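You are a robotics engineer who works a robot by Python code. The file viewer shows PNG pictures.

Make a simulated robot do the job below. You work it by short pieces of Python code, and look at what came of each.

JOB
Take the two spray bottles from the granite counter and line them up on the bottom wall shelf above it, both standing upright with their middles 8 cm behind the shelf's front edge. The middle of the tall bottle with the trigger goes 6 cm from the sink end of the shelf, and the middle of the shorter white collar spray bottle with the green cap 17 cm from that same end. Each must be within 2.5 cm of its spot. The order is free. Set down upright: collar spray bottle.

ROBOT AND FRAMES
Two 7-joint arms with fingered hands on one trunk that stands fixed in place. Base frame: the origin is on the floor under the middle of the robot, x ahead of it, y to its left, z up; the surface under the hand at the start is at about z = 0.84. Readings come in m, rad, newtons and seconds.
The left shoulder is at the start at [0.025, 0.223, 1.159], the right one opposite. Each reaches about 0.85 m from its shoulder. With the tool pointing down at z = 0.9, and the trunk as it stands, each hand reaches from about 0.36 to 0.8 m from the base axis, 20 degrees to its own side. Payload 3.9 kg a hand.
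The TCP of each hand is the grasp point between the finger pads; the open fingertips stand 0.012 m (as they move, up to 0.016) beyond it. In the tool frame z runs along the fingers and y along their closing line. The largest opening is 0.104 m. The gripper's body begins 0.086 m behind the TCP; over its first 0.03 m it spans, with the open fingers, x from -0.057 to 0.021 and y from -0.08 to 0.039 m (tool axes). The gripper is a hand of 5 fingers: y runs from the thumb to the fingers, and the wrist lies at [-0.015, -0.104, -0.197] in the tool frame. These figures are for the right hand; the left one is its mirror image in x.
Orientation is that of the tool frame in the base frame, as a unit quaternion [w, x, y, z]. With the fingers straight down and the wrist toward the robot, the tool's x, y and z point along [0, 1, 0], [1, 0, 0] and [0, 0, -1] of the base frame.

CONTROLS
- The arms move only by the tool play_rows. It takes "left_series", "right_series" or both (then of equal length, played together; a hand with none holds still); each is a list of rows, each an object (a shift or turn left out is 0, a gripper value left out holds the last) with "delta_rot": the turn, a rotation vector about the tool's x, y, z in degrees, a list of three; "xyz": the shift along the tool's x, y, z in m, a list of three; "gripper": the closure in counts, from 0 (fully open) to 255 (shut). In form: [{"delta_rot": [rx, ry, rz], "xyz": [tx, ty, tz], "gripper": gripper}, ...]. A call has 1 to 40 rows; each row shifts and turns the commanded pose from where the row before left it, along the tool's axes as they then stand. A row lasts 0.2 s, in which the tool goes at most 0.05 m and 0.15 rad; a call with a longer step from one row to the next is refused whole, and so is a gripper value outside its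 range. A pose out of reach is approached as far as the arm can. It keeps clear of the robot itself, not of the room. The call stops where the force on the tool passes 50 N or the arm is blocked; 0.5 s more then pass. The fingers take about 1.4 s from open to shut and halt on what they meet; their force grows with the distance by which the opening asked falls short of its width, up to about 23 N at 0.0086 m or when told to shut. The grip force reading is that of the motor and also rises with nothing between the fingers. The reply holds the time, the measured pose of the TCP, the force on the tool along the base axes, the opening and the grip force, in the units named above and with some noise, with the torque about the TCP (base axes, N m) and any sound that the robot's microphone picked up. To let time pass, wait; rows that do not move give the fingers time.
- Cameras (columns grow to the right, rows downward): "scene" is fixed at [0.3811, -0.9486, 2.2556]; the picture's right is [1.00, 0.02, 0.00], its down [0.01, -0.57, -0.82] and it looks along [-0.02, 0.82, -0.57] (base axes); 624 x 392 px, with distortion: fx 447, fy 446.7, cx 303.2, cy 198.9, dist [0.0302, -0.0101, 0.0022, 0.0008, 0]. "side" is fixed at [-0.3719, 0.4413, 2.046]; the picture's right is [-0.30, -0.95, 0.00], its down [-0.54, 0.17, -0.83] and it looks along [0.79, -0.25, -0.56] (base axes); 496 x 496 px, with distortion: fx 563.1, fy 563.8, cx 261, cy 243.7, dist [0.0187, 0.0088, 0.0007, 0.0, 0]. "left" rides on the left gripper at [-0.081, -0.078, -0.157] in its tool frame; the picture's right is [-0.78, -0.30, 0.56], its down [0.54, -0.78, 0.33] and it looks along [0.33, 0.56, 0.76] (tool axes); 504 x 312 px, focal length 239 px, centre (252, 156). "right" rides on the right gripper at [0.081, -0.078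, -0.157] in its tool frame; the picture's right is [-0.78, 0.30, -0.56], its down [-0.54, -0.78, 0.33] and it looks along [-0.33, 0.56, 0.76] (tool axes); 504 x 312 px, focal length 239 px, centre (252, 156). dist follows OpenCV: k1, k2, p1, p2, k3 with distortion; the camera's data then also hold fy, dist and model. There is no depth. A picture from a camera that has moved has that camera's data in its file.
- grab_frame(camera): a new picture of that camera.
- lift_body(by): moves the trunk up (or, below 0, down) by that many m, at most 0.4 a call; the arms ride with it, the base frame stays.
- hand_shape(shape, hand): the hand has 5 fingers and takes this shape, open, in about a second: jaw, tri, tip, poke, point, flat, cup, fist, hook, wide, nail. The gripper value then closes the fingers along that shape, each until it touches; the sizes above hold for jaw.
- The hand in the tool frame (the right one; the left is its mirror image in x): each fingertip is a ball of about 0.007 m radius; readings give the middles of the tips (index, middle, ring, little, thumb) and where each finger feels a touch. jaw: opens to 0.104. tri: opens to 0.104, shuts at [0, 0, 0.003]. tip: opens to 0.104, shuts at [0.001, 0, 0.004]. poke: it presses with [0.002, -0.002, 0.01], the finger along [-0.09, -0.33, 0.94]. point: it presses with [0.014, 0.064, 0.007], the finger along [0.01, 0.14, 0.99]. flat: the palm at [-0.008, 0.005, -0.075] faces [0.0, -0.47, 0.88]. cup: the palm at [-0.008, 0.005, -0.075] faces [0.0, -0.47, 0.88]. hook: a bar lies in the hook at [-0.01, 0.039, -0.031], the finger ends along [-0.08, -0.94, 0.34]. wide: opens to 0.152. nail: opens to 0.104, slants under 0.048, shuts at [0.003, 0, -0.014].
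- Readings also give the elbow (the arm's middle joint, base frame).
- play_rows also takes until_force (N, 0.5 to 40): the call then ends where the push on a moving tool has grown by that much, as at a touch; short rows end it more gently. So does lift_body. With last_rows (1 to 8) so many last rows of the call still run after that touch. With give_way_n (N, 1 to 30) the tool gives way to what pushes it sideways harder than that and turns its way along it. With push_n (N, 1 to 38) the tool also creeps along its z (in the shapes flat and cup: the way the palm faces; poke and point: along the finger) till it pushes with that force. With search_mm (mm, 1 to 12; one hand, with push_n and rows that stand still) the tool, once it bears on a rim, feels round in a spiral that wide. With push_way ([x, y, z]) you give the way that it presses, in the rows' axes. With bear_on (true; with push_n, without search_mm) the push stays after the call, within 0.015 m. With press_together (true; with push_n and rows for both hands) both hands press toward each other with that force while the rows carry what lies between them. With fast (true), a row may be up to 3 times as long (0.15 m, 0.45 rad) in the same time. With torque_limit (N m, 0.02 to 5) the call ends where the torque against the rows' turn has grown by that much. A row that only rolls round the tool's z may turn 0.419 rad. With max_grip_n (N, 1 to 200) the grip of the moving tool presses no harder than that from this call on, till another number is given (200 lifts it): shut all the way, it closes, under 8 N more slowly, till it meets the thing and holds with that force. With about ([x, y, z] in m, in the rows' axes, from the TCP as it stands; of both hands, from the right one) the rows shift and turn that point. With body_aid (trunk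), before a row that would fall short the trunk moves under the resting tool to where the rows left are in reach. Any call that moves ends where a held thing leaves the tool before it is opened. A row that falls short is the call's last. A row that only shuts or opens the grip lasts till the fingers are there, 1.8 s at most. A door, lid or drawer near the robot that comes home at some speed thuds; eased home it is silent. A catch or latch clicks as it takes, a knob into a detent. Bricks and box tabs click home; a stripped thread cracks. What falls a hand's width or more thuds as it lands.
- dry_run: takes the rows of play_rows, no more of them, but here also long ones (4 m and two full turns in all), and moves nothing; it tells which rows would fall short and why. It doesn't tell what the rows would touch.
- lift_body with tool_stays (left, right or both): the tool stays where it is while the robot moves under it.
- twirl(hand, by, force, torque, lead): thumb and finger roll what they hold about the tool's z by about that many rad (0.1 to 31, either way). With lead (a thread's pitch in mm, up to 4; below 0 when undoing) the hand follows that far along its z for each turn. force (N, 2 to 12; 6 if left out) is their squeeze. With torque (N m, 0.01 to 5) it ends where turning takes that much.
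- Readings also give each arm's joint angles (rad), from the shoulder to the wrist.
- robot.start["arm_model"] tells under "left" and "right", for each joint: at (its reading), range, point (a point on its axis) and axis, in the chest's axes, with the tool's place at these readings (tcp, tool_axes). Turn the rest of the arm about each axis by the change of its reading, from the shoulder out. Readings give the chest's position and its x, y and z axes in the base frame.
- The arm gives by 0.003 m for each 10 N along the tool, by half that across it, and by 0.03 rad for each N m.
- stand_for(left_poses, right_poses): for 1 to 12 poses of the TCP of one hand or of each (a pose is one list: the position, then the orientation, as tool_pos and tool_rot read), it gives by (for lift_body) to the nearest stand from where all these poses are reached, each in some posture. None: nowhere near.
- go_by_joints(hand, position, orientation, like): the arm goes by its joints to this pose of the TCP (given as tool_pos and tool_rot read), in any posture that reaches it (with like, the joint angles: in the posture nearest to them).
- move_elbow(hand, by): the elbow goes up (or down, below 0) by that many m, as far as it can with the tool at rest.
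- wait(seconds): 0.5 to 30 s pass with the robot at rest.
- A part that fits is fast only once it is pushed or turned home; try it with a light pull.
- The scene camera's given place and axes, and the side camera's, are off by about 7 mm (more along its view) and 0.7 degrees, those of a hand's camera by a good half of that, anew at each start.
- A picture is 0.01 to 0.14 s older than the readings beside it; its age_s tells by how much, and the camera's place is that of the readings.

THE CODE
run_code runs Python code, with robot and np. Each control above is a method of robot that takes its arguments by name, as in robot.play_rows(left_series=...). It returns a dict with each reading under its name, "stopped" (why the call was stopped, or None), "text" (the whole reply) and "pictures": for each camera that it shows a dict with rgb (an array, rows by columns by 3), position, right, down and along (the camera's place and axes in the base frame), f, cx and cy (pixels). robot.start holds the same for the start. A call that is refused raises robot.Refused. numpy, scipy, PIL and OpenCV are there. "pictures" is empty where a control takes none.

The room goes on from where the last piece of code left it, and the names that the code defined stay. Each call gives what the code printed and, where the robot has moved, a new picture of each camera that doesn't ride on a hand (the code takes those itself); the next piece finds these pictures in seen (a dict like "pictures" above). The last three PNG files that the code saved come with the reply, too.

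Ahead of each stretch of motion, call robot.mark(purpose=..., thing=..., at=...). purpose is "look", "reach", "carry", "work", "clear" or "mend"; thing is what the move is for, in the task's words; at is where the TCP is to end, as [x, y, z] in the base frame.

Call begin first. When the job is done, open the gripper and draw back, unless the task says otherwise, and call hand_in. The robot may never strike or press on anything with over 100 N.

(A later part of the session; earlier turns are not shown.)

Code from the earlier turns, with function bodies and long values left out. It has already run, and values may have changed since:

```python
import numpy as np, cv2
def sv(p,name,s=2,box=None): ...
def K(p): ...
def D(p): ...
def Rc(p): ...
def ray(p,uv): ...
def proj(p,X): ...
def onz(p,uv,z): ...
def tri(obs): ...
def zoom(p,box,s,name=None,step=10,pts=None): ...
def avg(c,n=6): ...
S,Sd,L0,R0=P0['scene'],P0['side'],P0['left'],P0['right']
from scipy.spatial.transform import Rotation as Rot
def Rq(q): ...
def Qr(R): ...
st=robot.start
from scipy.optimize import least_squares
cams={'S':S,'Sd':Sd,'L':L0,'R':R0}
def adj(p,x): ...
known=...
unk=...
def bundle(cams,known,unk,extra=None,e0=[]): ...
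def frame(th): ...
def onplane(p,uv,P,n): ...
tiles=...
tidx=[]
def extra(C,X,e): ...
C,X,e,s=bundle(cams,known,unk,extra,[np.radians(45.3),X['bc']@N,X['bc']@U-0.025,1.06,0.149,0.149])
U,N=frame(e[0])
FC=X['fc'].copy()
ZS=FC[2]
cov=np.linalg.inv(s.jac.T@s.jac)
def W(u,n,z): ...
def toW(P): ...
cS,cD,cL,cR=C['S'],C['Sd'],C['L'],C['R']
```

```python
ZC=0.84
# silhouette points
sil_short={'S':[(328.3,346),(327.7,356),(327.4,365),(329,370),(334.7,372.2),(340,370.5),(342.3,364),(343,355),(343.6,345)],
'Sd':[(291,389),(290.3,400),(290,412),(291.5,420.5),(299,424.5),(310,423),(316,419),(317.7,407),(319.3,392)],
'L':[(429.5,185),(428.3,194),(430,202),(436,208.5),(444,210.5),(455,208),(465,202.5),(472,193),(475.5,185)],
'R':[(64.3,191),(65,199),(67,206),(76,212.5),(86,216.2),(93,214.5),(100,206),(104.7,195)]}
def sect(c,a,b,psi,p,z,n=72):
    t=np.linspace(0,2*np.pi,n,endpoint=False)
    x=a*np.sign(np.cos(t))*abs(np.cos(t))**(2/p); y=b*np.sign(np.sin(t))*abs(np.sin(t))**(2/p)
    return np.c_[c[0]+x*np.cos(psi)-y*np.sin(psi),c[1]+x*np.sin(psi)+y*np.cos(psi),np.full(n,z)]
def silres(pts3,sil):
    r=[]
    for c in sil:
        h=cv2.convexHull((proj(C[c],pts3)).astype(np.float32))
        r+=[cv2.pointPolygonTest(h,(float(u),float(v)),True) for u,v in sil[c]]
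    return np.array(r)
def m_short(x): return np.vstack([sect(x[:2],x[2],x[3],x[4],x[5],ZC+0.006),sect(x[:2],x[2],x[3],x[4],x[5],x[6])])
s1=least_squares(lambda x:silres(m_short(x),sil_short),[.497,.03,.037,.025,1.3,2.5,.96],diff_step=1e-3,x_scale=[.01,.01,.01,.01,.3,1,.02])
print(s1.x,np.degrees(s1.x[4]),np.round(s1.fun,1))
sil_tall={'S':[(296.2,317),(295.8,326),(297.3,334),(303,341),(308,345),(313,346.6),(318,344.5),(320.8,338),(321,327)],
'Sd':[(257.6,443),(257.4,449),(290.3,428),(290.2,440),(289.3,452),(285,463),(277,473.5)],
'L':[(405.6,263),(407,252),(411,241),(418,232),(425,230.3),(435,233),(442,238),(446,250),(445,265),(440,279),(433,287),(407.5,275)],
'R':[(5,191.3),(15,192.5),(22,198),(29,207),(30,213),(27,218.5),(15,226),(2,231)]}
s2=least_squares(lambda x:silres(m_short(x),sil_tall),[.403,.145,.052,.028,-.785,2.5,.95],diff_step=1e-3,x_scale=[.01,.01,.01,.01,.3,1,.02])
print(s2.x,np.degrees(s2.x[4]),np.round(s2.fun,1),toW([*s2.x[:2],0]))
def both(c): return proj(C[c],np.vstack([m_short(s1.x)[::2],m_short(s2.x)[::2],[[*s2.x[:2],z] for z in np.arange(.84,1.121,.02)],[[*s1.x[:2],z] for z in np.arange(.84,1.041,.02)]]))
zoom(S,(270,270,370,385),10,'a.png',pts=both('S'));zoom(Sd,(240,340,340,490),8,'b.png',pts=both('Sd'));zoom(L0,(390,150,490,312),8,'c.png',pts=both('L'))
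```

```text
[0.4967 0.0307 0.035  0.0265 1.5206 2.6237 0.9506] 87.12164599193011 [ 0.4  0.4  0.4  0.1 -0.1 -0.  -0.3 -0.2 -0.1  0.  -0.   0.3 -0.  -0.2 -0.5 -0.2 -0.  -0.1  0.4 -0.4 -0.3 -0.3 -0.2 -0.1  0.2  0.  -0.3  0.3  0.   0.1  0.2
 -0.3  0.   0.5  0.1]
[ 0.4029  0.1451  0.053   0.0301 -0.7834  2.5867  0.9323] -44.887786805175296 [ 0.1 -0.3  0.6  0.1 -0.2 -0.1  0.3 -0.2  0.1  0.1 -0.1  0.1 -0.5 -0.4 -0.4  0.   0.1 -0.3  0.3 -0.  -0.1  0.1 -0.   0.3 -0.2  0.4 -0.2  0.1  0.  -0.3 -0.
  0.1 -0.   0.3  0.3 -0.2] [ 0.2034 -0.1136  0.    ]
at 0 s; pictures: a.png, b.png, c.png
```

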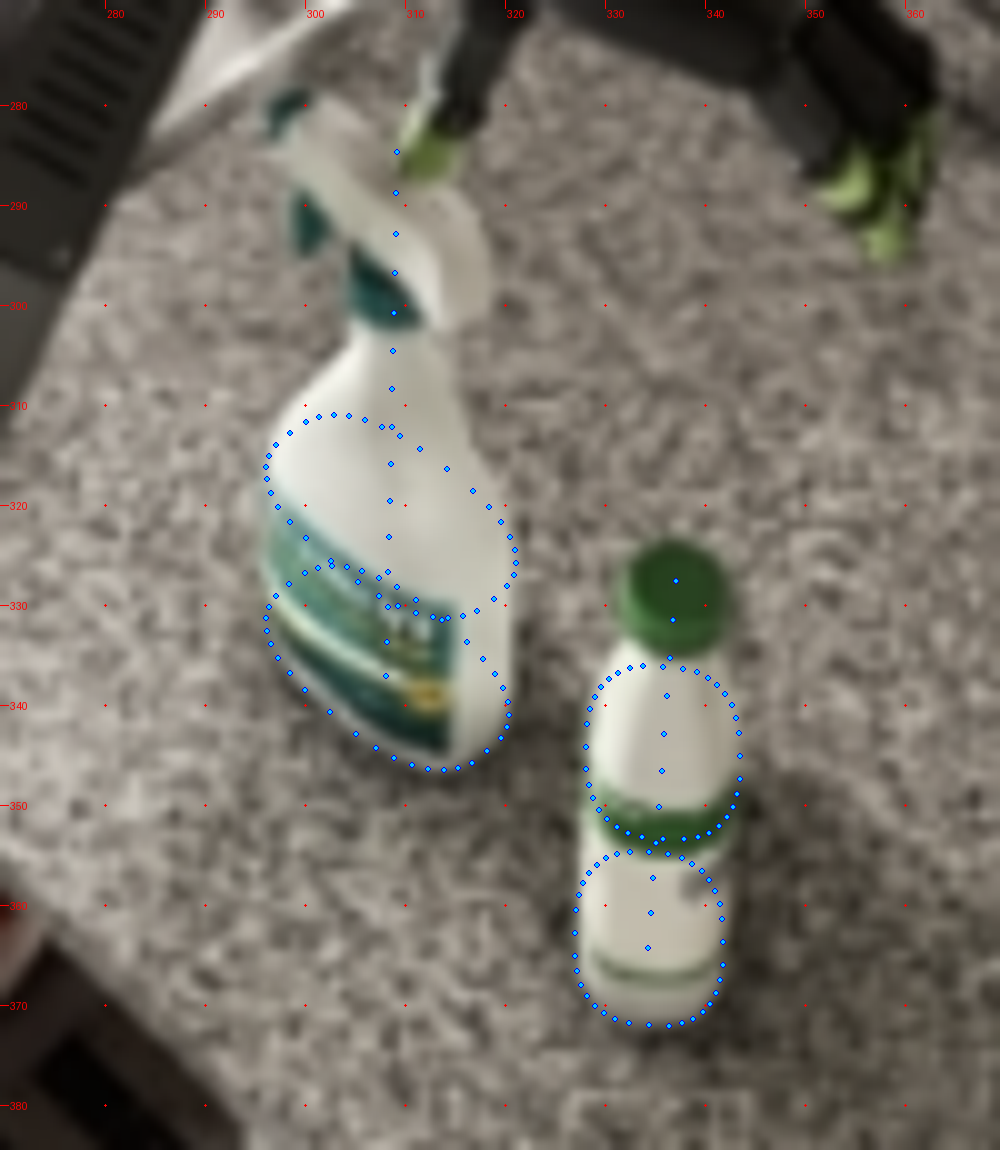

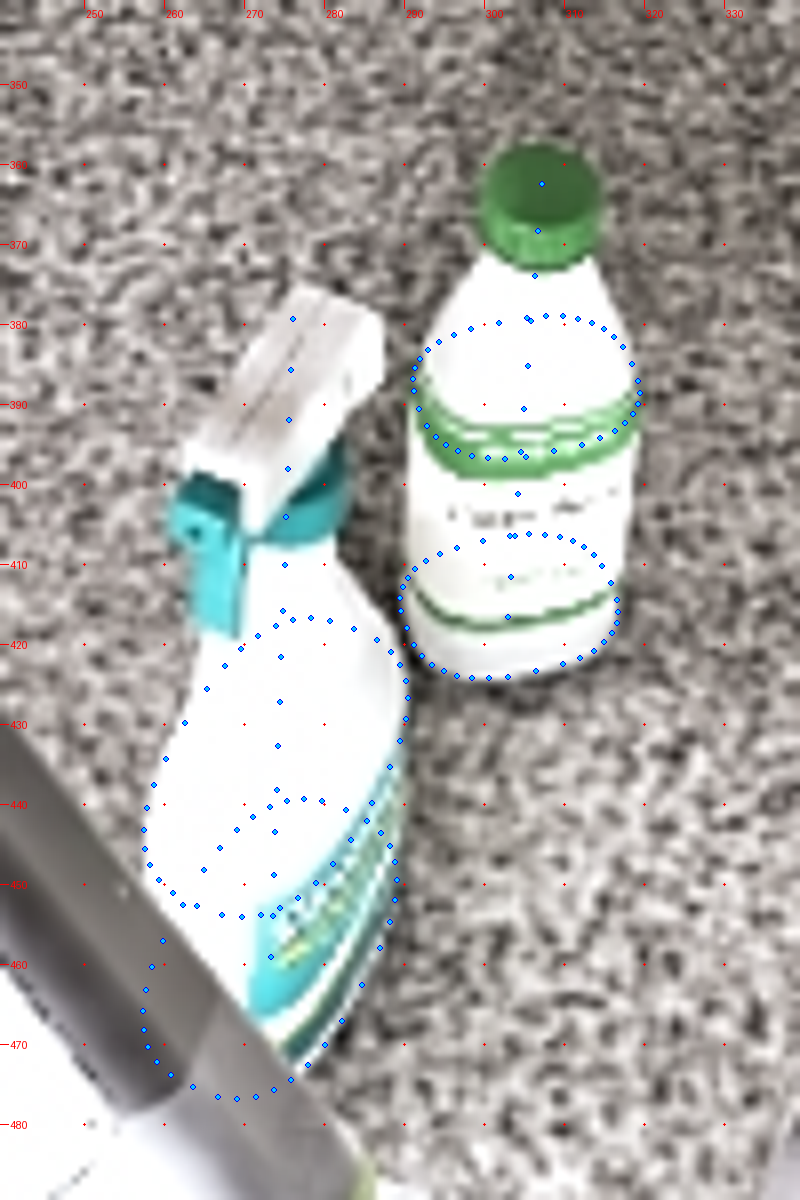

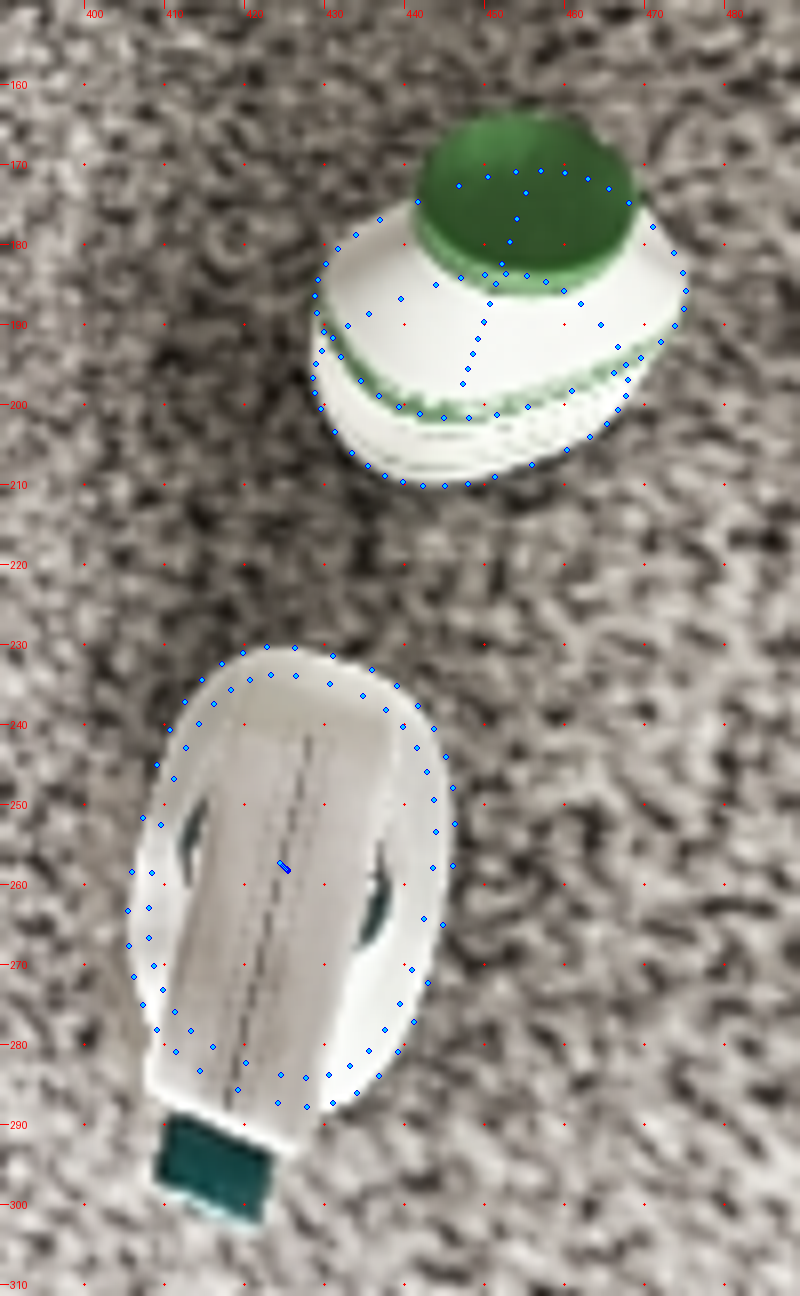

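```python
TALL=np.array([0.4029,0.1451,ZC]); SHORT=np.array([0.4967,0.0307,ZC])
TT=W(.06,.08,ZS); TS=W(.17,.08,ZS)
def Rside(hand,yaw,pitch=0,roll=0):
    # pitch>0: fingers point down; closing line level (roll=0)
    a=np.radians(yaw); z=np.array([np.cos(a),np.sin(a),0]); x=np.array([0,0,-1. if hand=='left' else 1.]); y=np.cross(z,x)
    R=np.c_[x,y,z]; lft=np.array([-np.sin(a),np.cos(a),0])
    return Rot.from_rotvec(lft*np.radians(pitch)).as_matrix()@Rot.from_rotvec(z*np.radians(roll)).as_matrix()@R
def pose(p,R): return [float(v) for v in list(p)+list(Qr(R))]
up=lambda h: np.array([0,0,h])
def sf(**k):
    try:
        r=robot.stand_for(**k); return {a:b for a,b in r.items() if a not in('pictures',)}
    except robot.Refused as ex: return str(ex)
print(sf(left_poses=[pose(TALL+up(.095),Rside('left',-45,10))]))
for yaw in [30,45,55,65,75]:
    for pit in [-15,0,10]:
        print('R short place',yaw,pit,sf(right_poses=[pose(TS+up(.10),Rside('right',yaw,pit))]).get('by'), 'L',sf(left_poses=[pose(TS+up(.10),Rside('left',yaw,pit))]).get('by'))
for yaw in [-93,-45,-20,-3,10]:
    for pit in [0,15,30]:
        print('L short pick',yaw,pit,sf(left_poses=[pose(SHORT+up(.10),Rside('left',yaw,pit))]).get('by'))
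r=robot.dry_run(left_series=[{'xyz':[0,-0.1,0.1]}]); print({a:b for a,b in r.items() if a!='pictures'})
```

```text
{'stopped': None, 'text': 'by: 0.0', 'by': 0.0}
R short place 30 -15 None L 0.1
R short place 30 0 None L 0.1
R short place 30 10 None L 0.1
R short place 45 -15 None L 0.1
R short place 45 0 None L 0.1
R short place 45 10 None L None
R short place 55 -15 None L None
R short place 55 0 None L None
R short place 55 10 None L None
R short place 65 -15 None L None
R short place 65 0 None L None
R short place 65 10 None L None
R short place 75 -15 None L None
R short place 75 0 None L None
R short place 75 10 None L None
L short pick -93 0 0.0
L short pick -93 15 0.0
L short pick -93 30 0.0
L short pick -45 0 0.0
L short pick -45 15 0.0
L short pick -45 30 0.0
L short pick -20 0 0.0
L short pick -20 15 0.0
L short pick -20 30 0.0
L short pick -3 0 0.0
L short pick -3 15 0.0
L short pick -3 30 0.1
L short pick 10 0 0.0
L short pick 10 15 -0.2
L short pick 10 30 -0.1
{'stopped': None, 'text': 'every row is in reach\nleft fingertips at the last pose, as now bent (base frame): [[0.431, 0.217, 1.283], [0.432, 0.234, 1.282], [0.433, 0.251, 1.286], [0.43, 0.266, 1.305], [0.314, 0.223, 1.285]]', 'every row is in reach': '', 'left fingertips at the last pose, as now bent (base frame)': [[0.431, 0.217, 1.283], [0.432, 0.234, 1.282], [0.433, 0.251, 1.286], [0.43, 0.266, 1.305], [0.314, 0.223, 1.285]]}
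at 0 s; pictures: scene, side
```

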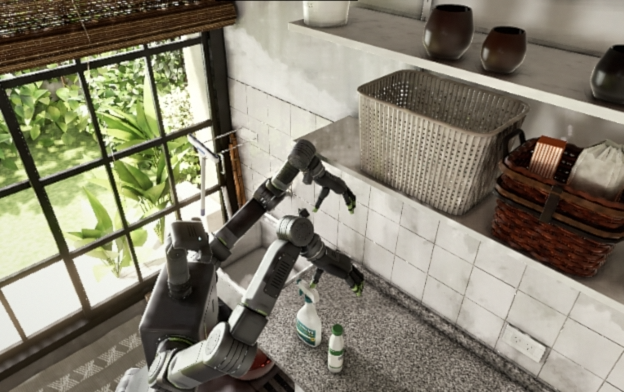

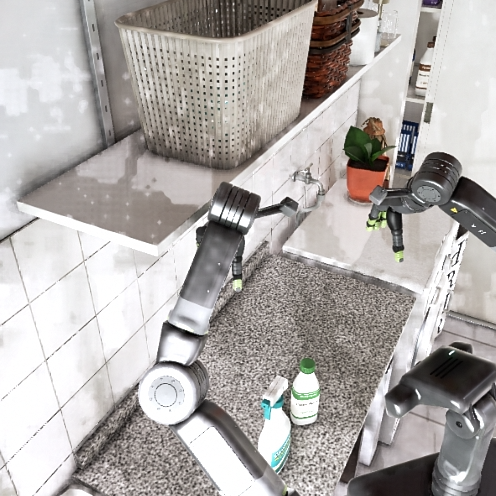

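```python
AM=st['arm_model']
def rod(a,t):
    a=np.array(a);a=a/np.linalg.norm(a);Kx=np.array([[0,-a[2],a[1]],[a[2],0,-a[0]],[-a[1],a[0],0]])
    return np.eye(3)+np.sin(t)*Kx+(1-np.cos(t))*Kx@Kx
CH0=(np.array(st['chest position']),np.array(st['chest axes']).T)
def fk(q,hand='left',ch=CH0):
    m=AM[hand]; R=ch[1].copy(); t=ch[0].copy(); pts=[];axs=[]
    for i in range(7):
        p=np.array(m['point'][i]); pts.append(R@p+t); axs.append(R@np.array(m['axis'][i]))
        Ri=rod(m['axis'][i],q[i]-m['at'][i]); t=t+R@(p-Ri@p); R=R@Ri
    return R@np.array(m['tcp'])+t, R@np.array(m['tool_axes']).T, np.array(pts), np.array(axs)
q0=np.array(st['left_joint angles']); p,R,pts,_=fk(q0); print(p,R,pts,st['left_elbow'])
LIM=np.array(AM['left']['range'])
def ik(p,R,q,hand='left',ch=CH0,it=60):
    q=np.array(q,float)
    for _ in range(it):
        pp,RR,pts,ax=fk(q,hand,ch); e=np.r_[p-pp,0.3*Rot.from_matrix(R@RR.T).as_rotvec()]
        if np.linalg.norm(e)<2e-4: break
        J=np.vstack([np.cross(ax,pp-pts).T,0.3*ax.T])
        free=np.ones(7,bool)
        for _ in range(3):
            Jf=J*free; dq=Jf.T@np.linalg.solve(Jf@Jf.T+1e-4*np.eye(6),e)
            bad=((q+dq<LIM[:,0])&(q<=LIM[:,0]+1e-6))|((q+dq>LIM[:,1])&(q>=LIM[:,1]-1e-6))
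            if not bad.any(): break
            free&=~bad
        dq*=min(1,0.4/max(1e-9,abs(dq).max())); q=np.clip(q+dq,LIM[:,0],LIM[:,1])
    return q,np.linalg.norm(e)
rng=np.random.default_rng(0)
def sols(p,R,dz=0,n=40):
    ch=(CH0[0]+up(dz),CH0[1]); out=[]
    for _ in range(n):
        q,e=ik(p,R,rng.uniform(LIM[:,0],LIM[:,1]),ch=ch)
        if e<1e-3: out.append((np.minimum(q-LIM[:,0],LIM[:,1]-q).min(),q,fk(q,ch=ch)[2][3]))
    return sorted(out,key=lambda a:-a[0])
def show(name,p,R,dz,k=5):
    o=sols(p,R,dz); print(name,'dz',dz,len(o),'wrist',np.round(p+R@[.015,-.104,-.197],3))
    for m,q,el in o[:k]: print('   %.2f'%m,np.round(q,2),np.round(el,2))
show('tall pick',TALL+up(.095),Rside('left',-45,10),0.1)
show('tall pick',TALL+up(.095),Rside('left',-45,10),0.)
show('tall place 30',TT+up(.095),Rside('left',30,10),0.1)
show('tall place -20',TT+up(.095),Rside('left',-20,10),0.1)
show('short pick -93',SHORT+up(.095),Rside('left',-93,0),0.1)
show('short pick -3',SHORT+up(.095),Rside('left',-3,10),0.1)
show('short pick -3',SHORT+up(.095),Rside('left',-3,10),0.)
show('short place 30',TS+up(.095),Rside('left',30,0),0.1)
show('short place 0',TS+up(.095),Rside('left',0,10),0.1)
```

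```text
[0.4732 0.2237 1.3869] [[-0.0013  1.     -0.0011]
 [ 1.      0.0013 -0.0022]
 [-0.0023 -0.0011 -1.    ]] [[0.0247 0.1537 1.159 ]
 [0.0247 0.2232 1.1591]
 [0.0925 0.2734 1.2095]
 [0.2525 0.3753 1.3399]
 [0.298  0.3421 1.4212]
 [0.369  0.2391 1.5843]
 [0.402  0.239  1.5403]] [0.251, 0.3772, 1.3378]
tall pick dz 0.1 27 wrist [0.19  0.211 0.954]
   0.41 [-0.39  0.31 -0.26  2.11  2.31  0.29 -0.67] [-0.09  0.32  0.97]
   0.41 [-0.35  0.45 -0.37  2.11  2.13  0.42 -0.4 ] [-0.07  0.36  0.98]
   0.40 [ 0.31  0.93 -1.28  2.11  2.08  1.07  0.15] [0.08 0.48 1.06]
   0.40 [ 0.47  0.95 -1.48  2.11  2.11  1.16  0.21] [0.11 0.48 1.07]
   0.32 [-0.36  0.41 -0.34  2.11 -0.98 -0.38  2.68] [-0.08  0.35  0.97]
tall pick dz 0.0 26 wrist [0.19  0.211 0.954]
   0.10 [ 1.44  0.89 -2.38  2.41 -0.7  -1.59 -2.77] [0.24 0.47 1.11]
   0.10 [ 1.42  0.9  -2.36  2.41 -0.71 -1.57 -2.78] [0.23 0.47 1.1 ]
   0.10 [ 1.45  0.89 -2.39  2.41  2.44  1.59  0.38] [0.24 0.47 1.11]
   0.10 [-0.32  0.4  -0.27  2.41  2.74  0.61 -1.05] [-0.07  0.34  0.87]
   0.10 [-0.09  0.8  -0.62  2.41 -0.72 -0.87  2.7 ] [0.01 0.45 0.92]
tall place 30 dz 0.1 16 wrist [0.32  0.195 1.673]
   0.25 [ 1.91 -0.08  0.01  1.39 -1.27 -1.76  1.37] [0.33 0.2  1.37]
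   0.24 [ 1.91 -0.06 -0.01  1.39  1.89  1.77 -1.77] [0.33 0.2  1.37]
   0.23 [ 1.91 -0.17  0.12  1.39 -1.38 -1.66  1.34] [0.33 0.17 1.37]
   0.21 [ 1.91 -0.04 -0.04  1.39  1.92  1.8  -1.76] [0.33 0.21 1.37]
   0.17 [ 1.92 -0.23  0.2   1.39 -1.46 -1.6   1.33] [0.32 0.15 1.37]
tall place -20 dz 0.1 31 wrist [0.218 0.353 1.673]
   0.45 [-0.43  2.12  1.64  1.57 -2.    1.51 -1.04] [0.11 0.49 1.43]
   0.44 [-0.27  2.12  1.41  1.57  1.22 -1.43  2.14] [0.09 0.49 1.44]
   0.44 [-0.25  2.13  1.37  1.57  1.23 -1.42  2.14] [0.08 0.49 1.44]
   0.43 [-0.17  2.14  1.27  1.57 -1.87  1.38 -0.98] [0.07 0.49 1.44]
   0.42 [-0.15  2.14  1.23  1.57 -1.86  1.36 -0.98] [0.07 0.49 1.45]
short pick -93 dz 0.1 25 wrist [0.403 0.233 0.92 ]
   1.06 [ 0.76  0.68 -1.37  1.4   0.54  0.47  1.94] [0.2  0.41 1.06]
   1.04 [ 0.75  0.68 -1.34  1.4   0.51  0.47  1.96] [0.2  0.41 1.06]
   0.93 [ 0.93  0.69 -1.64  1.4   0.89  0.57  1.73] [0.23 0.42 1.09]
   0.93 [ 0.69  0.66 -1.24  1.4   0.35  0.45  2.08] [0.19 0.41 1.05]
   0.74 [ 0.3   0.36 -0.46  1.4   2.12 -0.62 -0.15] [0.12 0.33 0.96]
short pick -3 dz 0.1 13 wrist [ 0.295 -0.063  0.954]
   0.23 [ 0.49  0.03 -1.2   1.45  2.13  1.78 -0.1 ] [0.17 0.21 0.97]
   0.09 [ 0.21 -0.15 -0.81  1.45 -1.41 -1.44  2.91] [0.09 0.16 0.94]
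   0.04 [ 0.72  0.08 -1.5   1.45  2.44  1.97  0.07] [0.23 0.23 1.  ]
   0.01 [ 0.41 -0.01 -1.1   1.45 -1.12 -1.7   3.  ] [0.15 0.2  0.96]
   0.01 [ 1.49 -0.32 -2.56  1.45  0.8  -1.92 -2.07] [0.33 0.11 1.2 ]
short pick -3 dz 0.0 17 wrist [ 0.295 -0.063  0.954]
   0.30 [ 0.41 -0.07 -0.97  1.71 -1.2  -1.71  2.66] [0.15 0.18 0.86]
   0.28 [ 0.43 -0.05 -0.99  1.71 -1.18 -1.73  2.67] [0.15 0.19 0.86]
   0.22 [ 0.26 -0.19 -0.81  1.71  1.78  1.51 -0.54] [0.1  0.15 0.85]
   0.11 [ 0.58  0.03 -1.16  1.71 -1.   -1.9   2.76] [0.2  0.21 0.88]
   0.10 [ 0.59  0.03 -1.17  1.71  2.15  1.91 -0.37] [0.2  0.22 0.88]
short place 30 dz 0.1 16 wrist [0.398 0.117 1.639]
   0.29 [ 1.84 -0.11 -0.19  1.2  -1.21 -1.72  1.78] [0.34 0.18 1.35]
   0.27 [ 1.84 -0.13 -0.16  1.2   1.91  1.7  -1.37] [0.34 0.18 1.35]
   0.25 [ 1.85 -0.07 -0.25  1.2  -1.14 -1.76  1.8 ] [0.34 0.19 1.35]
   0.23 [ 1.85 -0.06 -0.28  1.2  -1.12 -1.77  1.8 ] [0.34 0.2  1.35]
   0.19 [ 1.87 -0.02 -0.34  1.2   2.09  1.81 -1.32] [0.34 0.21 1.36]
short place 0 dz 0.1 20 wrist [0.32  0.202 1.673]
   0.24 [ 2.54  0.62 -1.51  1.4  -2.36  1.77 -0.74] [0.19 0.4  1.48]
   0.22 [ 1.91 -0.08  0.04  1.4  -0.76 -1.78  1.38] [0.33 0.2  1.37]
   0.17 [ 2.43  0.61 -1.33  1.4  -2.49  1.83 -0.81] [0.22 0.39 1.46]
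   0.15 [ 2.39  0.6  -1.27  1.4   0.6  -1.86  2.3 ] [0.22 0.39 1.46]
   0.13 [ 2.34  0.59 -1.19  1.4   0.54 -1.88  2.26] [0.23 0.39 1.45]
at 0 s; pictures: none, as the robot has not moved
```

```python
pts=[W(-.03,n,ZC) for n in np.arange(-.27,.3,.05)]+[W(u,-.268,ZC) for u in np.arange(-.03,.5,.05)]
zoom(S,(150,120,330,392),5,'a.png',pts=proj(cS,pts)); zoom(Sd,(0,420,160,496),8,'b.png',pts=proj(cD,pts)); zoom(L0,(220,260,340,312),10,'c.png',pts=proj(cL,pts))
print(toW(onplane(cS,(290,193),W(0,.295,0),N)))
```

```text
[-0.3337  0.295   1.0422]
at 0 s; pictures: a.png, b.png, c.png
```

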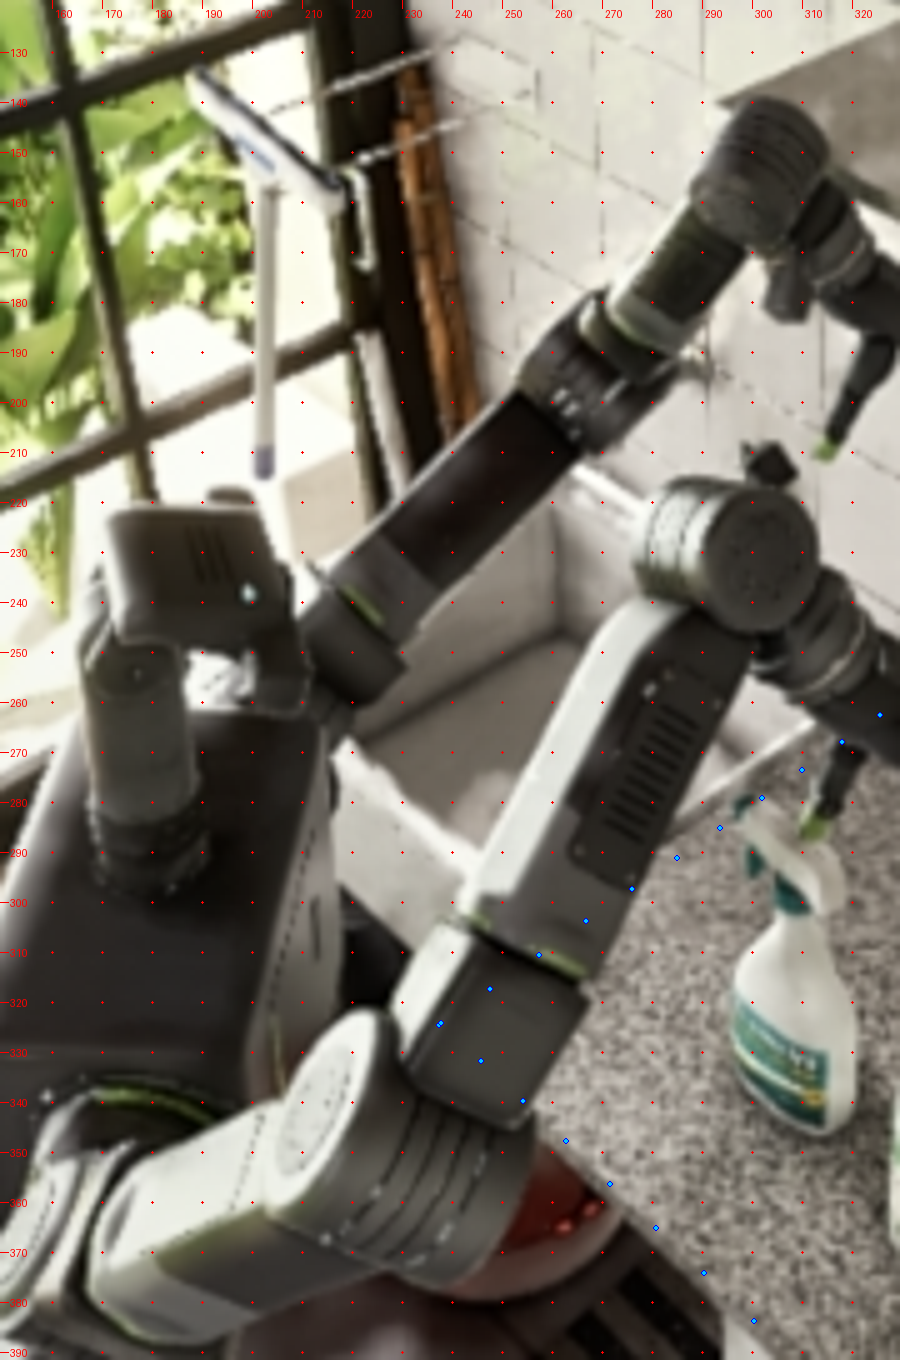

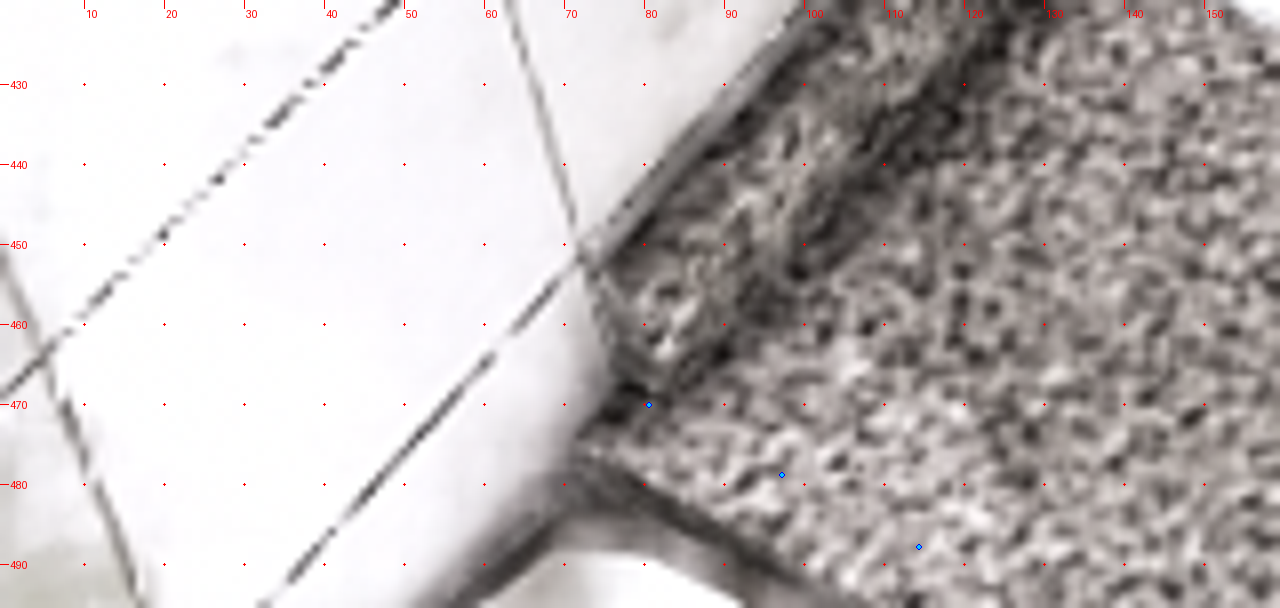

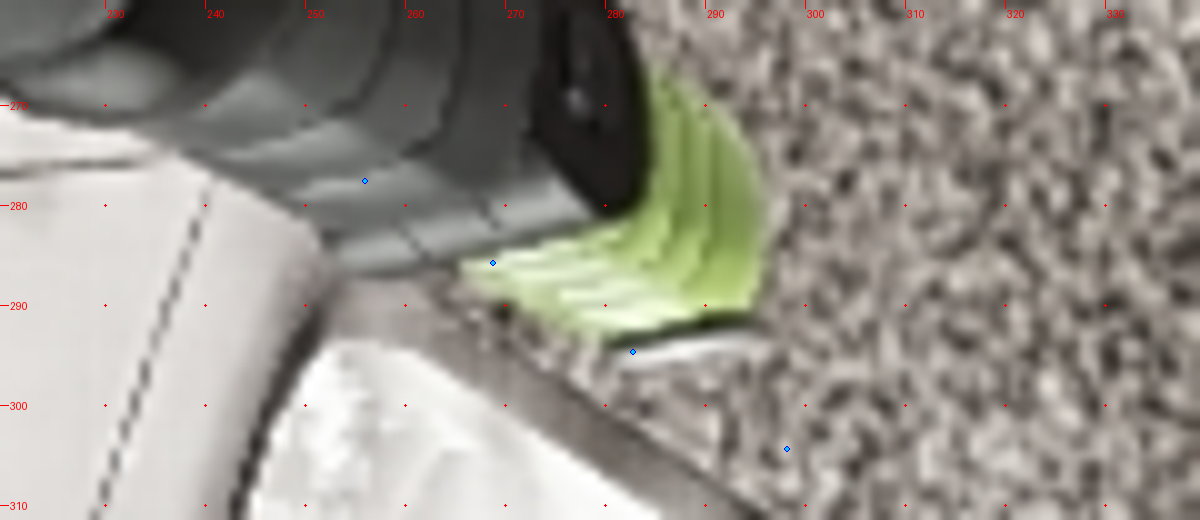

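```python
from scipy.spatial.transform import Slerp
from scipy.interpolate import CubicSpline, PchipInterpolator
def toWs(P): P=np.atleast_2d(P); return np.c_[(P-FC)@U,(P-FC)@N,P[:,2]]
BOX={'shelf':([0,0,ZS-.02],[1.55,.3,ZS]),'upper':([-.015,0,1.905],[1.55,.3,1.93]),'counter':([-.6,-.27,0],[1.0,.3,ZC]),'wall':([-2,.27,0],[2,1,3]),
 'basket_lo':([.245,.015,ZS],[.65,.26,ZS+.08]),'basket_mid':([.237,.008,ZS+.08],[.65,.26,ZS+.16]),'basket_hi':([.226,0,ZS+.16],[.65,.26,1.805]),'bracket':([.17,.03,1.46],[.25,.3,1.54]),'tap':([-.38,.1,.95],[-.28,.3,1.12])}
def dbox(Pw,b):
    lo,hi=np.array(b[0]),np.array(b[1]); d=np.maximum(lo-Pw,Pw-hi); return np.linalg.norm(np.maximum(d,0),axis=1)+np.minimum(d.max(1),0)
def seg(a,b,n,r0,r1=None):
    r1=r0 if r1 is None else r1
    return [list(np.array(a)+(np.array(b)-np.array(a))*t)+[r0+(r1-r0)*t] for t in np.linspace(0,1,n)]
def hand_sph(gap):
    g=gap/2+.007; s=[]
    for x,dz in [(-.006,0),(.011,0),(.028,-.003),(.045,-.018)]:
        mid=[x,0.5*g+.033,-.028+dz*.6]
        s+=seg([x,g,.004+dz],mid,3,.008,.01)+seg(mid,[x,.028,-.075],4,.01,.013)+seg([x,.022,-.08],[.5*x+.007,-.03,-.115],3,.015,.02)
    s+=seg([0,-g,.002],[0,-.5*g-.02,-.05],4,.008,.011)+seg([0,-.5*g-.02,-.05],[0,-.04,-.095],3,.012,.018)
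    s+=seg([.015,-.05,-.125],[.015,-.104,-.197],4,.036,.042)+[[-.081,-.078,-.157,.025]]
    return np.array(s)
def bottle_sph(kind,c,psi):
    s=[]; d=np.array([np.cos(psi),np.sin(psi),0])
    if kind=='tall':
        for h in [.03,.06,.09,.11]: s+=seg(c+up(h)-d*.024,c+up(h)+d*.024,3,.031)
        s+=seg(c+up(.14),c+up(.22),4,.038,.02)+seg(c+up(.257)-d*.045,c+up(.257)+d*.022,4,.016)+seg(c+up(.24)-d*.04,c+up(.2)-d*.045,2,.008)
    else:
        for h in [.027,.05,.075,.1,.12]: s+=seg(c+up(h)-d*.009,c+up(h)+d*.009,2,.028)
        s+=seg(c+up(.15),c+up(.185),3,.026,.019)
    return np.array(s)
OBJ={'tall':bottle_sph('tall',TALL,np.radians(-45)),'short':bottle_sph('short',SHORT,np.radians(87))}
def clear(p,R,gap=.104,held=None,q=None,ch=CH0,skip=()):
    s=hand_sph(gap); parts={'hand':np.c_[p+s[:,:3]@R.T,s[:,3]]}
    if held is not None: parts['held']=np.c_[p+held[:,:3]@R.T,held[:,3]]
    if q is not None:
        pts=fk(q,ch=ch)[2]; parts['arm']=np.array(seg(pts[1],pts[3],6,.06)+seg(pts[3],pts[5],7,.055,.05))
    out={}
    for pn,a in parts.items():
        w=toWs(a[:,:3])
        for k,b in BOX.items(): out[pn+'-'+k]=(dbox(w,b)-a[:,3]).min()
        for k,o in OBJ.items():
            if k not in skip: out[pn+'-'+k]=(np.linalg.norm(a[:,None,:3]-o[None,:,:3],axis=2)-a[:,None,3]-o[None,:,3]).min()
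    return sorted([(round(float(v),3),k) for k,v in out.items()])
p0=np.array(st['left_tool_pos']);Rs=Rq(st['left_tool_rot'])
print(clear(p0,Rs,q=q0)[:4])
HT=0.092; RgT=Rside('left',-45,5); PgT=TALL+up(HT)
print(clear(PgT,RgT)[:4])
CH1=(CH0[0]+up(.11),CH0[1])
pre=PgT-RgT[:,2]*0.09+up(0.015)
# local IK along a cartesian path
sl=Slerp([0,1],Rot.from_matrix([Rs,RgT])); q=q0.copy()
for t in np.linspace(0,1,16):
    p=p0+(pre-p0)*t; R=sl(t).as_matrix(); ch=CH0 if t<.35 else CH1
    q,e=ik(p,R,q,ch=ch); print('%.2f'%t,np.round(q,2),'%.4f'%e,np.round(fk(q,ch=ch)[2][3],2),clear(p,R,q=q,ch=ch)[:2])
print()
qpre,e=ik(pre,RgT,[0.1,.8,-1.0,2.2,2.08,.9,0],ch=CH1); print(qpre,e)
for t in np.linspace(0,1,11):
    q=q0+(qpre-q0)*t; ch=(CH0[0]+up(.11*t),CH0[1]); p,R,pts,_=fk(q,ch=ch); print('%.1f'%t,np.round(p,2),np.round(R[:,2],2),clear(p,R,q=q,ch=ch)[:2])
```

```text
[(-0.021, 'hand-bracket'), (0.006, 'hand-shelf'), (0.018, 'arm-shelf'), (0.074, 'arm-bracket')]
[(0.01, 'hand-tall'), (0.039, 'hand-counter'), (0.113, 'hand-short'), (0.311, 'hand-wall')]
0.00 [ 2.26  0.53 -1.09  1.17  1.36 -2.01  0.59] 0.0000 [0.25 0.37 1.34] [(-0.021, 'hand-bracket'), (0.006, 'hand-shelf')]
0.07 [ 2.17  0.65 -1.03  1.39  1.4  -1.96  0.77] 0.0001 [0.25 0.41 1.31] [(0.008, 'hand-bracket'), (0.023, 'arm-shelf')]
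0.13 [ 2.08  0.75 -0.98  1.58  1.43 -1.9   0.94] 0.0000 [0.24 0.43 1.28] [(0.033, 'arm-shelf'), (0.039, 'hand-bracket')]
0.20 [ 1.99  0.85 -0.94  1.76  1.45 -1.82  1.09] 0.0000 [0.23 0.46 1.25] [(0.056, 'arm-shelf'), (0.064, 'hand-shelf')]
0.27 [ 1.89  0.96 -0.9   1.92  1.45 -1.73  1.22] 0.0000 [0.21 0.48 1.22] [(0.088, 'arm-shelf'), (0.096, 'hand-shelf')]
0.33 [ 1.79  1.07 -0.87  2.08  1.43 -1.61  1.36] 0.0000 [0.19 0.5  1.2 ] [(0.098, 'arm-tap'), (0.114, 'hand-tall')]
0.40 [ 1.37  1.36 -0.94  2.41  1.13 -1.19  1.58] 0.0000 [0.11 0.54 1.26] [(0.085, 'hand-tall'), (0.138, 'arm-tap')]
0.47 [ 1.24  1.46 -0.98  2.5   0.94 -1.01  1.76] 0.0001 [0.08 0.55 1.26] [(0.056, 'hand-tall'), (0.152, 'arm-tap')]
0.53 [ 1.05  1.53 -1.    2.51  0.71 -0.83  1.95] 0.0125 [0.06 0.55 1.26] [(0.03, 'hand-tall'), (0.163, 'arm-tap')]
0.60 [ 0.82  1.57 -1.01  2.51  0.32 -0.68  2.27] 0.0213 [0.04 0.55 1.27] [(0.012, 'hand-tall'), (0.167, 'arm-tall')]
0.67 [ 0.62  1.57 -1.06  2.51 -0.2  -0.67  2.69] 0.0210 [0.04 0.55 1.26] [(0.013, 'hand-tall'), (0.157, 'arm-tall')]
0.73 [ 0.47  1.52 -1.14  2.51 -0.58 -0.79  2.98] 0.0116 [0.05 0.55 1.24] [(0.031, 'hand-tall'), (0.157, 'arm-tap')]
0.80 [-0.28  1.35 -0.51  2.49 -0.77 -0.81  3.  ] 0.0000 [0.02 0.54 1.19] [(0.035, 'hand-tall'), (0.158, 'arm-tap')]
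0.87 [-0.52  1.06 -0.3   2.4  -0.95 -0.64  3.  ] 0.0000 [-0.05  0.51  1.12] [(0.05, 'hand-tall'), (0.129, 'hand-counter')]
0.93 [-0.64  0.65 -0.13  2.29 -1.14 -0.32  3.  ] 0.0000 [-0.13  0.42  1.05] [(0.047, 'hand-tall'), (0.096, 'hand-counter')]
1.00 [-0.65  0.05  0.15  2.16 -1.32  0.23  2.95] 0.0000 [-0.17  0.24  1.01] [(0.047, 'hand-tall'), (0.062, 'hand-counter')]

[-0.1905  1.0872 -0.9122  2.164   1.7283  0.9871  0.4405] 2.5071951468785437e-05
0.0 [0.47 0.22 1.39] [-0. -0. -1.] [(-0.022, 'hand-bracket'), (0.006, 'hand-shelf')]
0.1 [0.54 0.19 1.31] [ 0.02 -0.13 -0.99] [(-0.009, 'arm-shelf'), (-0.009, 'hand-bracket')]
0.2 [0.59 0.15 1.23] [ 0.02 -0.3  -0.95] [(0.004, 'arm-bracket'), (0.012, 'hand-bracket')]
0.3 [0.6  0.12 1.16] [ 0.01 -0.47 -0.88] [(0.1, 'arm-bracket'), (0.108, 'hand-bracket')]
0.4 [0.59 0.1  1.1 ] [ 0.01 -0.64 -0.77] [(0.081, 'hand-short'), (0.096, 'hand-tall')]
0.5 [0.57 0.08 1.05] [ 0.03 -0.79 -0.62] [(0.038, 'hand-short'), (0.065, 'hand-tall')]
0.6 [0.53 0.08 1.01] [ 0.09 -0.89 -0.45] [(0.013, 'hand-tall'), (0.023, 'hand-short')]
0.7 [0.49 0.1  0.99] [ 0.2  -0.94 -0.29] [(-0.017, 'hand-tall'), (0.042, 'hand-short')]
0.8 [0.45 0.12 0.97] [ 0.35 -0.92 -0.16] [(-0.025, 'hand-tall'), (0.065, 'hand-short')]
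0.9 [0.4  0.16 0.96] [ 0.53 -0.84 -0.09] [(0.009, 'hand-tall'), (0.062, 'arm-counter')]
1.0 [0.34 0.21 0.95] [ 0.7  -0.7  -0.09] [(0.047, 'hand-tall'), (0.062, 'hand-counter')]
at 0 s; pictures: none, as the robot has not moved
```

```python
for uv in [(47,87),(61,17),(52,34),(0,67),(25,20)]:
    print(uv,toW(onplane(cL,uv,W(0,.275,0),N)),toW(onplane(cL,uv,W(.205,0,0),U)))
print('rail',toW(onplane(cD,(106,147),W(0,.28,0),N)),toW(onplane(cD,(114,141),W(0,.28,0),N)))
BOX['bracket']=([.19,.08,1.48],[.235,.3,1.54])
def jpath(qa,qb,ch,n=21,gap=.104,held=None,skip=()):
    o=[]
    for t in np.linspace(0,1,n):
        q=qa+(qb-qa)*t; p,R,pts,_=fk(q,ch=ch); o.append((t,p,R,pts[3],clear(p,R,gap,held,q,ch,skip)))
    return o
res=[]
for yaw in [-55,-70,-85]:
  for pit in [10,25]:
    for (u,n,z) in [(0.08,-.09,.97),(0.07,-.04,1.0),(0.08,0.0,1.03),(0.1,0.03,1.08)]:
        pA=W(u,n,z);RA=Rside('left',yaw,pit)
        for like in [[0.1,.8,-1.0,2.3,1.8,.9,.5],[0.7,1.1,-1.5,2.3,1.6,1.1,.8],[1.2,1.1,-2.,2.3,1.6,1.3,.8]]:
            qA,e=ik(pA,RA,like)
            if e>1e-3: continue
            o=jpath(q0,qA,CH0)
            res.append((min(a[4][0][0] for a in o[1:]),min(a[4][0][0] for a in o[4:]),yaw,pit,(u,n,z),np.round(qA,2)))
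res.sort(key=lambda a:-a[0])
for r in res[:15]: print(r)
```

```text
(47, 87) [0.2421 0.275  1.4864] [ 0.205  -0.0848  1.5376]
(61, 17) [0.3276 0.275  1.5054] [ 0.205  -0.1065  1.5412]
(52, 34) [0.3032 0.275  1.5051] [ 0.205  -0.1041  1.541 ]
(0, 67) [0.2408 0.275  1.5285] [ 0.205  -0.0837  1.541 ]
(25, 20) [0.301  0.275  1.5299] [ 0.205  -0.1038  1.5418]
rail [0.2239 0.28   1.5662] [0.249  0.28   1.5689]
(-0.013, -0.01, -55, 10, (0.08, -0.09, 0.97), array([ 1.25,  1.74, -2.14,  2.5 ,  1.89,  0.76,  0.59]))
(-0.014, -0.004, -55, 10, (0.08, -0.09, 0.97), array([-0.1 ,  1.75, -0.91,  2.5 ,  1.88,  0.98,  0.68]))
(-0.015, 0.054, -70, 25, (0.08, -0.09, 0.97), array([ 0.09,  1.95, -0.9 ,  2.46,  1.8 ,  0.56,  0.81]))
(-0.016, 0.045, -70, 10, (0.08, -0.09, 0.97), array([-0.01,  1.82, -0.92,  2.34,  1.5 ,  0.77,  1.11]))
(-0.017, 0.063, -55, 10, (0.08, 0.0, 1.03), array([ 0.08,  1.99, -0.82,  2.35,  1.9 ,  0.78,  1.08]))
(-0.017, 0.068, -55, 25, (0.07, -0.04, 1.0), array([ 0.08,  2.08, -0.85,  2.51,  2.17,  0.71,  0.71]))
(-0.017, 0.047, -70, 25, (0.07, -0.04, 1.0), array([ 0.21,  2.04, -0.9 ,  2.34,  1.52,  0.47,  1.24]))
(-0.017, 0.017, -85, 10, (0.08, -0.09, 0.97), array([ 0.06,  1.78, -0.85,  2.17,  0.94,  0.68,  1.65]))
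(-0.017, 0.021, -85, 25, (0.08, -0.09, 0.97), array([ 0.08,  1.92, -0.8 ,  2.28,  1.05,  0.47,  1.51]))
(-0.018, 0.064, -55, 10, (0.07, -0.04, 1.0), array([-0.06,  1.95, -0.86,  2.43,  1.86,  0.94,  0.96]))
(-0.018, 0.036, -55, 10, (0.07, -0.04, 1.0), array([ 0.72,  1.84, -1.48,  2.43,  1.86,  0.68,  0.85]))
(-0.018, 0.03, -55, 10, (0.07, -0.04, 1.0), array([ 1.33,  1.87, -1.99,  2.43,  1.9 ,  0.5 ,  0.75]))
(-0.018, 0.063, -55, 25, (0.08, 0.0, 1.03), array([ 0.23,  2.08, -0.79,  2.42,  2.26,  0.5 ,  0.74]))
(-0.018, 0.028, -70, 10, (0.08, -0.09, 0.97), array([ 0.72,  1.76, -1.55,  2.34,  1.41,  0.6 ,  1.14]))
(-0.018, 0.03, -70, 25, (0.08, -0.09, 0.97), array([ 1.24,  1.86, -1.82,  2.46,  2.05,  0.19,  0.44]))
at 0 s; pictures: none, as the robot has not moved
```

```python
WR=np.array([.015,-.104,-.197])
def rows_from(p,R,poses,grips=None):
    rows=[]
    for i,(pn,Rn) in enumerate(poses):
        r={'xyz':[float(v) for v in R.T@(pn-p)],'delta_rot':[float(v) for v in np.degrees(Rot.from_matrix(R.T@Rn).as_rotvec())]}
        if grips is not None and grips[i] is not None: r['gripper']=int(grips[i])
        rows.append(r); p,R=pn,Rn
    return rows
def steps(rows): return np.round([np.linalg.norm(r['xyz']) for r in rows],3),np.round([np.radians(np.linalg.norm(r['delta_rot'])) for r in rows],2)
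ease=lambda t:t*t*(3-2*t)
w0=p0+Rs@WR; print(toW(w0))
best=[]
for du,dn,dz,fr in [(-.03,-.03,-.16,.25),(-.06,-.02,-.16,.25),(-.06,0,-.2,.25),(-.1,0,-.16,.25),(-.1,0,-.16,0.1),(-.1,-.02,-.14,0.35)]:
    Rm=Slerp([0,1],Rot.from_matrix([Rs,Rside('left',-70,10)]))(fr).as_matrix()
    wm=w0+U*du+N*dn+up(dz); pm=wm-Rm@WR
    q=q0.copy()
    for t in np.linspace(0,1,6):
        R=Slerp([0,1],Rot.from_matrix([Rs,Rm]))(t).as_matrix(); q,e=ik(w0+(wm-w0)*t-R@WR,R,q)
    for t in np.linspace(0,1,4): q,e=ik(pm,Rm,q,ch=(CH0[0]+up(.11*t),CH0[1]))
    print((du,dn,dz,fr),np.round(toW(pm),3),np.round(q,2),e)
    for yaw,pit,off in [(-45,5,(-.09,0,.015)),(-52,8,(-.10,.015,.02)),(-55,10,(-.12,.03,.04))]:
        pp=PgT+U*off[0]+N*off[1]+up(off[2]); RR=Rside('left',yaw,pit)
        for like in [[-.2,.8,-.6,2.2,1.9,.8,0],[0.3,1.1,-1.3,2.2,1.8,1.1,.5]]:
            qp,e=ik(pp,RR,like,ch=CH1); o=jpath(q,qp,CH1)
            print('    ',yaw,np.round(qp,2),np.round(fk(qp,ch=CH1)[2][3],2),min(a[4][0] for a in o),'len',round(sum(np.linalg.norm(o[i+1][1]-o[i][1]) for i in range(20)),2))
```

```text
[ 0.1155 -0.0703  1.5831]
(-0.03, -0.03, -0.16, 0.25) [ 0.22  -0.067  1.248] [ 1.62  0.97 -1.    2.13  1.31 -1.53  1.3 ] 1.5278877830412715e-05
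     -45 [-0.44  0.92 -0.58  2.14  1.62  0.77  0.43] [-0.06  0.48  1.08] (-0.047, 'hand-tall') len 0.44
     -45 [ 0.18  1.15 -1.37  2.14  1.78  1.17  0.5 ] [0.05 0.51 1.12] (-0.049, 'hand-tall') len 0.44
     -52 [-0.46  1.08 -0.51  2.14  1.61  0.67  0.56] [-0.04  0.51  1.12] (-0.026, 'hand-tall') len 0.41
     -52 [ 0.23  1.28 -1.37  2.14  1.74  1.02  0.61] [0.05 0.53 1.16] (-0.025, 'hand-tall') len 0.42
     -55 [-0.58  1.26 -0.4   2.18  1.61  0.69  0.67] [-0.02  0.53  1.17] (-0.024, 'hand-tall') len 0.39
     -55 [ 0.25  1.42 -1.35  2.18  1.7   0.94  0.7 ] [0.04 0.54 1.2 ] (-0.025, 'hand-tall') len 0.4
(-0.06, -0.02, -0.16, 0.25) [ 0.19  -0.057  1.248] [ 1.6   1.07 -0.96  2.17  1.37 -1.51  1.25] 1.6384169786833553e-05
     -45 [-0.44  0.92 -0.58  2.14  1.62  0.77  0.43] [-0.06  0.48  1.08] (-0.035, 'hand-tall') len 0.44
     -45 [ 0.18  1.15 -1.37  2.14  1.78  1.17  0.5 ] [0.05 0.51 1.12] (-0.035, 'hand-tall') len 0.44
     -52 [-0.46  1.08 -0.51  2.14  1.61  0.67  0.56] [-0.04  0.51  1.12] (-0.02, 'hand-tall') len 0.41
     -52 [ 0.23  1.28 -1.37  2.14  1.74  1.02  0.61] [0.05 0.53 1.16] (-0.022, 'hand-tall') len 0.41
     -55 [-0.58  1.26 -0.4   2.18  1.61  0.69  0.67] [-0.02  0.53  1.17] (-0.018, 'hand-tall') len 0.38
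     -55 [ 0.25  1.42 -1.35  2.18  1.7   0.94  0.7 ] [0.04 0.54 1.2 ] (-0.018, 'hand-tall') len 0.39
(-0.06, 0, -0.2, 0.25) [ 0.19  -0.037  1.208] [ 1.49  1.14 -1.    2.17  1.3  -1.39  1.2 ] 1.471175707097225e-05
     -45 [-0.44  0.92 -0.58  2.14  1.62  0.77  0.43] [-0.06  0.48  1.08] (-0.03, 'hand-tall') len 0.41
     -45 [ 0.18  1.15 -1.37  2.14  1.78  1.17  0.5 ] [0.05 0.51 1.12] (-0.027, 'hand-tall') len 0.4
     -52 [-0.46  1.08 -0.51  2.14  1.61  0.67  0.56] [-0.04  0.51  1.12] (-0.022, 'hand-tall') len 0.37
     -52 [ 0.23  1.28 -1.37  2.14  1.74  1.02  0.61] [0.05 0.53 1.16] (-0.023, 'hand-tall') len 0.37
     -55 [-0.58  1.26 -0.4   2.18  1.61  0.69  0.67] [-0.02  0.53  1.17] (-0.019, 'hand-tall') len 0.34
     -55 [ 0.25  1.42 -1.35  2.18  1.7   0.94  0.7 ] [0.04 0.54 1.2 ] (-0.017, 'hand-tall') len 0.35
(-0.1, 0, -0.16, 0.25) [ 0.15  -0.037  1.248] [ 1.57  1.23 -0.92  2.18  1.45 -1.45  1.14] 1.697521214311611e-05
     -45 [-0.44  0.92 -0.58  2.14  1.62  0.77  0.43] [-0.06  0.48  1.08] (-0.03, 'hand-tall') len 0.43
     -45 [ 0.18  1.15 -1.37  2.14  1.78  1.17  0.5 ] [0.05 0.51 1.12] (-0.026, 'hand-tall') len 0.43
     -52 [-0.46  1.08 -0.51  2.14  1.61  0.67  0.56] [-0.04  0.51  1.12] (-0.018, 'hand-tall') len 0.4
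     -52 [ 0.23  1.28 -1.37  2.14  1.74  1.02  0.61] [0.05 0.53 1.16] (-0.018, 'hand-tall') len 0.4
     -55 [-0.58  1.26 -0.4   2.18  1.61  0.69  0.67] [-0.02  0.53  1.17] (-0.014, 'hand-tall') len 0.37
     -55 [ 0.25  1.42 -1.35  2.18  1.7   0.94  0.7 ] [0.04 0.54 1.2 ] (-0.013, 'hand-tall') len 0.37
(-0.1, 0, -0.16, 0.1) [ 0.12  -0.02   1.232] [ 1.63  1.24 -1.    2.18  1.43 -1.56  0.98] 1.5803193692181507e-05
     -45 [-0.44  0.92 -0.58  2.14  1.62  0.77  0.43] [-0.06  0.48  1.08] (-0.025, 'hand-tall') len 0.45
     -45 [ 0.18  1.15 -1.37  2.14  1.78  1.17  0.5 ] [0.05 0.51 1.12] (-0.023, 'hand-tall') len 0.44
     -52 [-0.46  1.08 -0.51  2.14  1.61  0.67  0.56] [-0.04  0.51  1.12] (-0.023, 'hand-tall') len 0.41
     -52 [ 0.23  1.28 -1.37  2.14  1.74  1.02  0.61] [0.05 0.53 1.16] (-0.019, 'hand-tall') len 0.4
     -55 [-0.58  1.26 -0.4   2.18  1.61  0.69  0.67] [-0.02  0.53  1.17] (-0.012, 'hand-tall') len 0.38
     -55 [ 0.25  1.42 -1.35  2.18  1.7   0.94  0.7 ] [0.04 0.54 1.2 ] (-0.012, 'hand-tall') len 0.37
(-0.1, -0.02, -0.14, 0.35) [ 0.169 -0.066  1.282] [ 1.59  1.17 -0.85  2.2   1.48 -1.46  1.3 ] 1.947472052766088e-05
     -45 [-0.44  0.92 -0.58  2.14  1.62  0.77  0.43] [-0.06  0.48  1.08] (-0.025, 'hand-tall') len 0.45
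     -45 [ 0.18  1.15 -1.37  2.14  1.78  1.17  0.5 ] [0.05 0.51 1.12] (-0.024, 'hand-tall') len 0.45
     -52 [-0.46  1.08 -0.51  2.14  1.61  0.67  0.56] [-0.04  0.51  1.12] (-0.02, 'hand-tall') len 0.42
     -52 [ 0.23  1.28 -1.37  2.14  1.74  1.02  0.61] [0.05 0.53 1.16] (-0.022, 'hand-tall') len 0.43
     -55 [-0.58  1.26 -0.4   2.18  1.61  0.69  0.67] [-0.02  0.53  1.17] (-0.012, 'hand-tall') len 0.4
     -55 [ 0.25  1.42 -1.35  2.18  1.7   0.94  0.7 ] [0.04 0.54 1.2 ] (-0.015, 'hand-tall') len 0.4
at 0 s; pictures: none, as the robot has not moved
```

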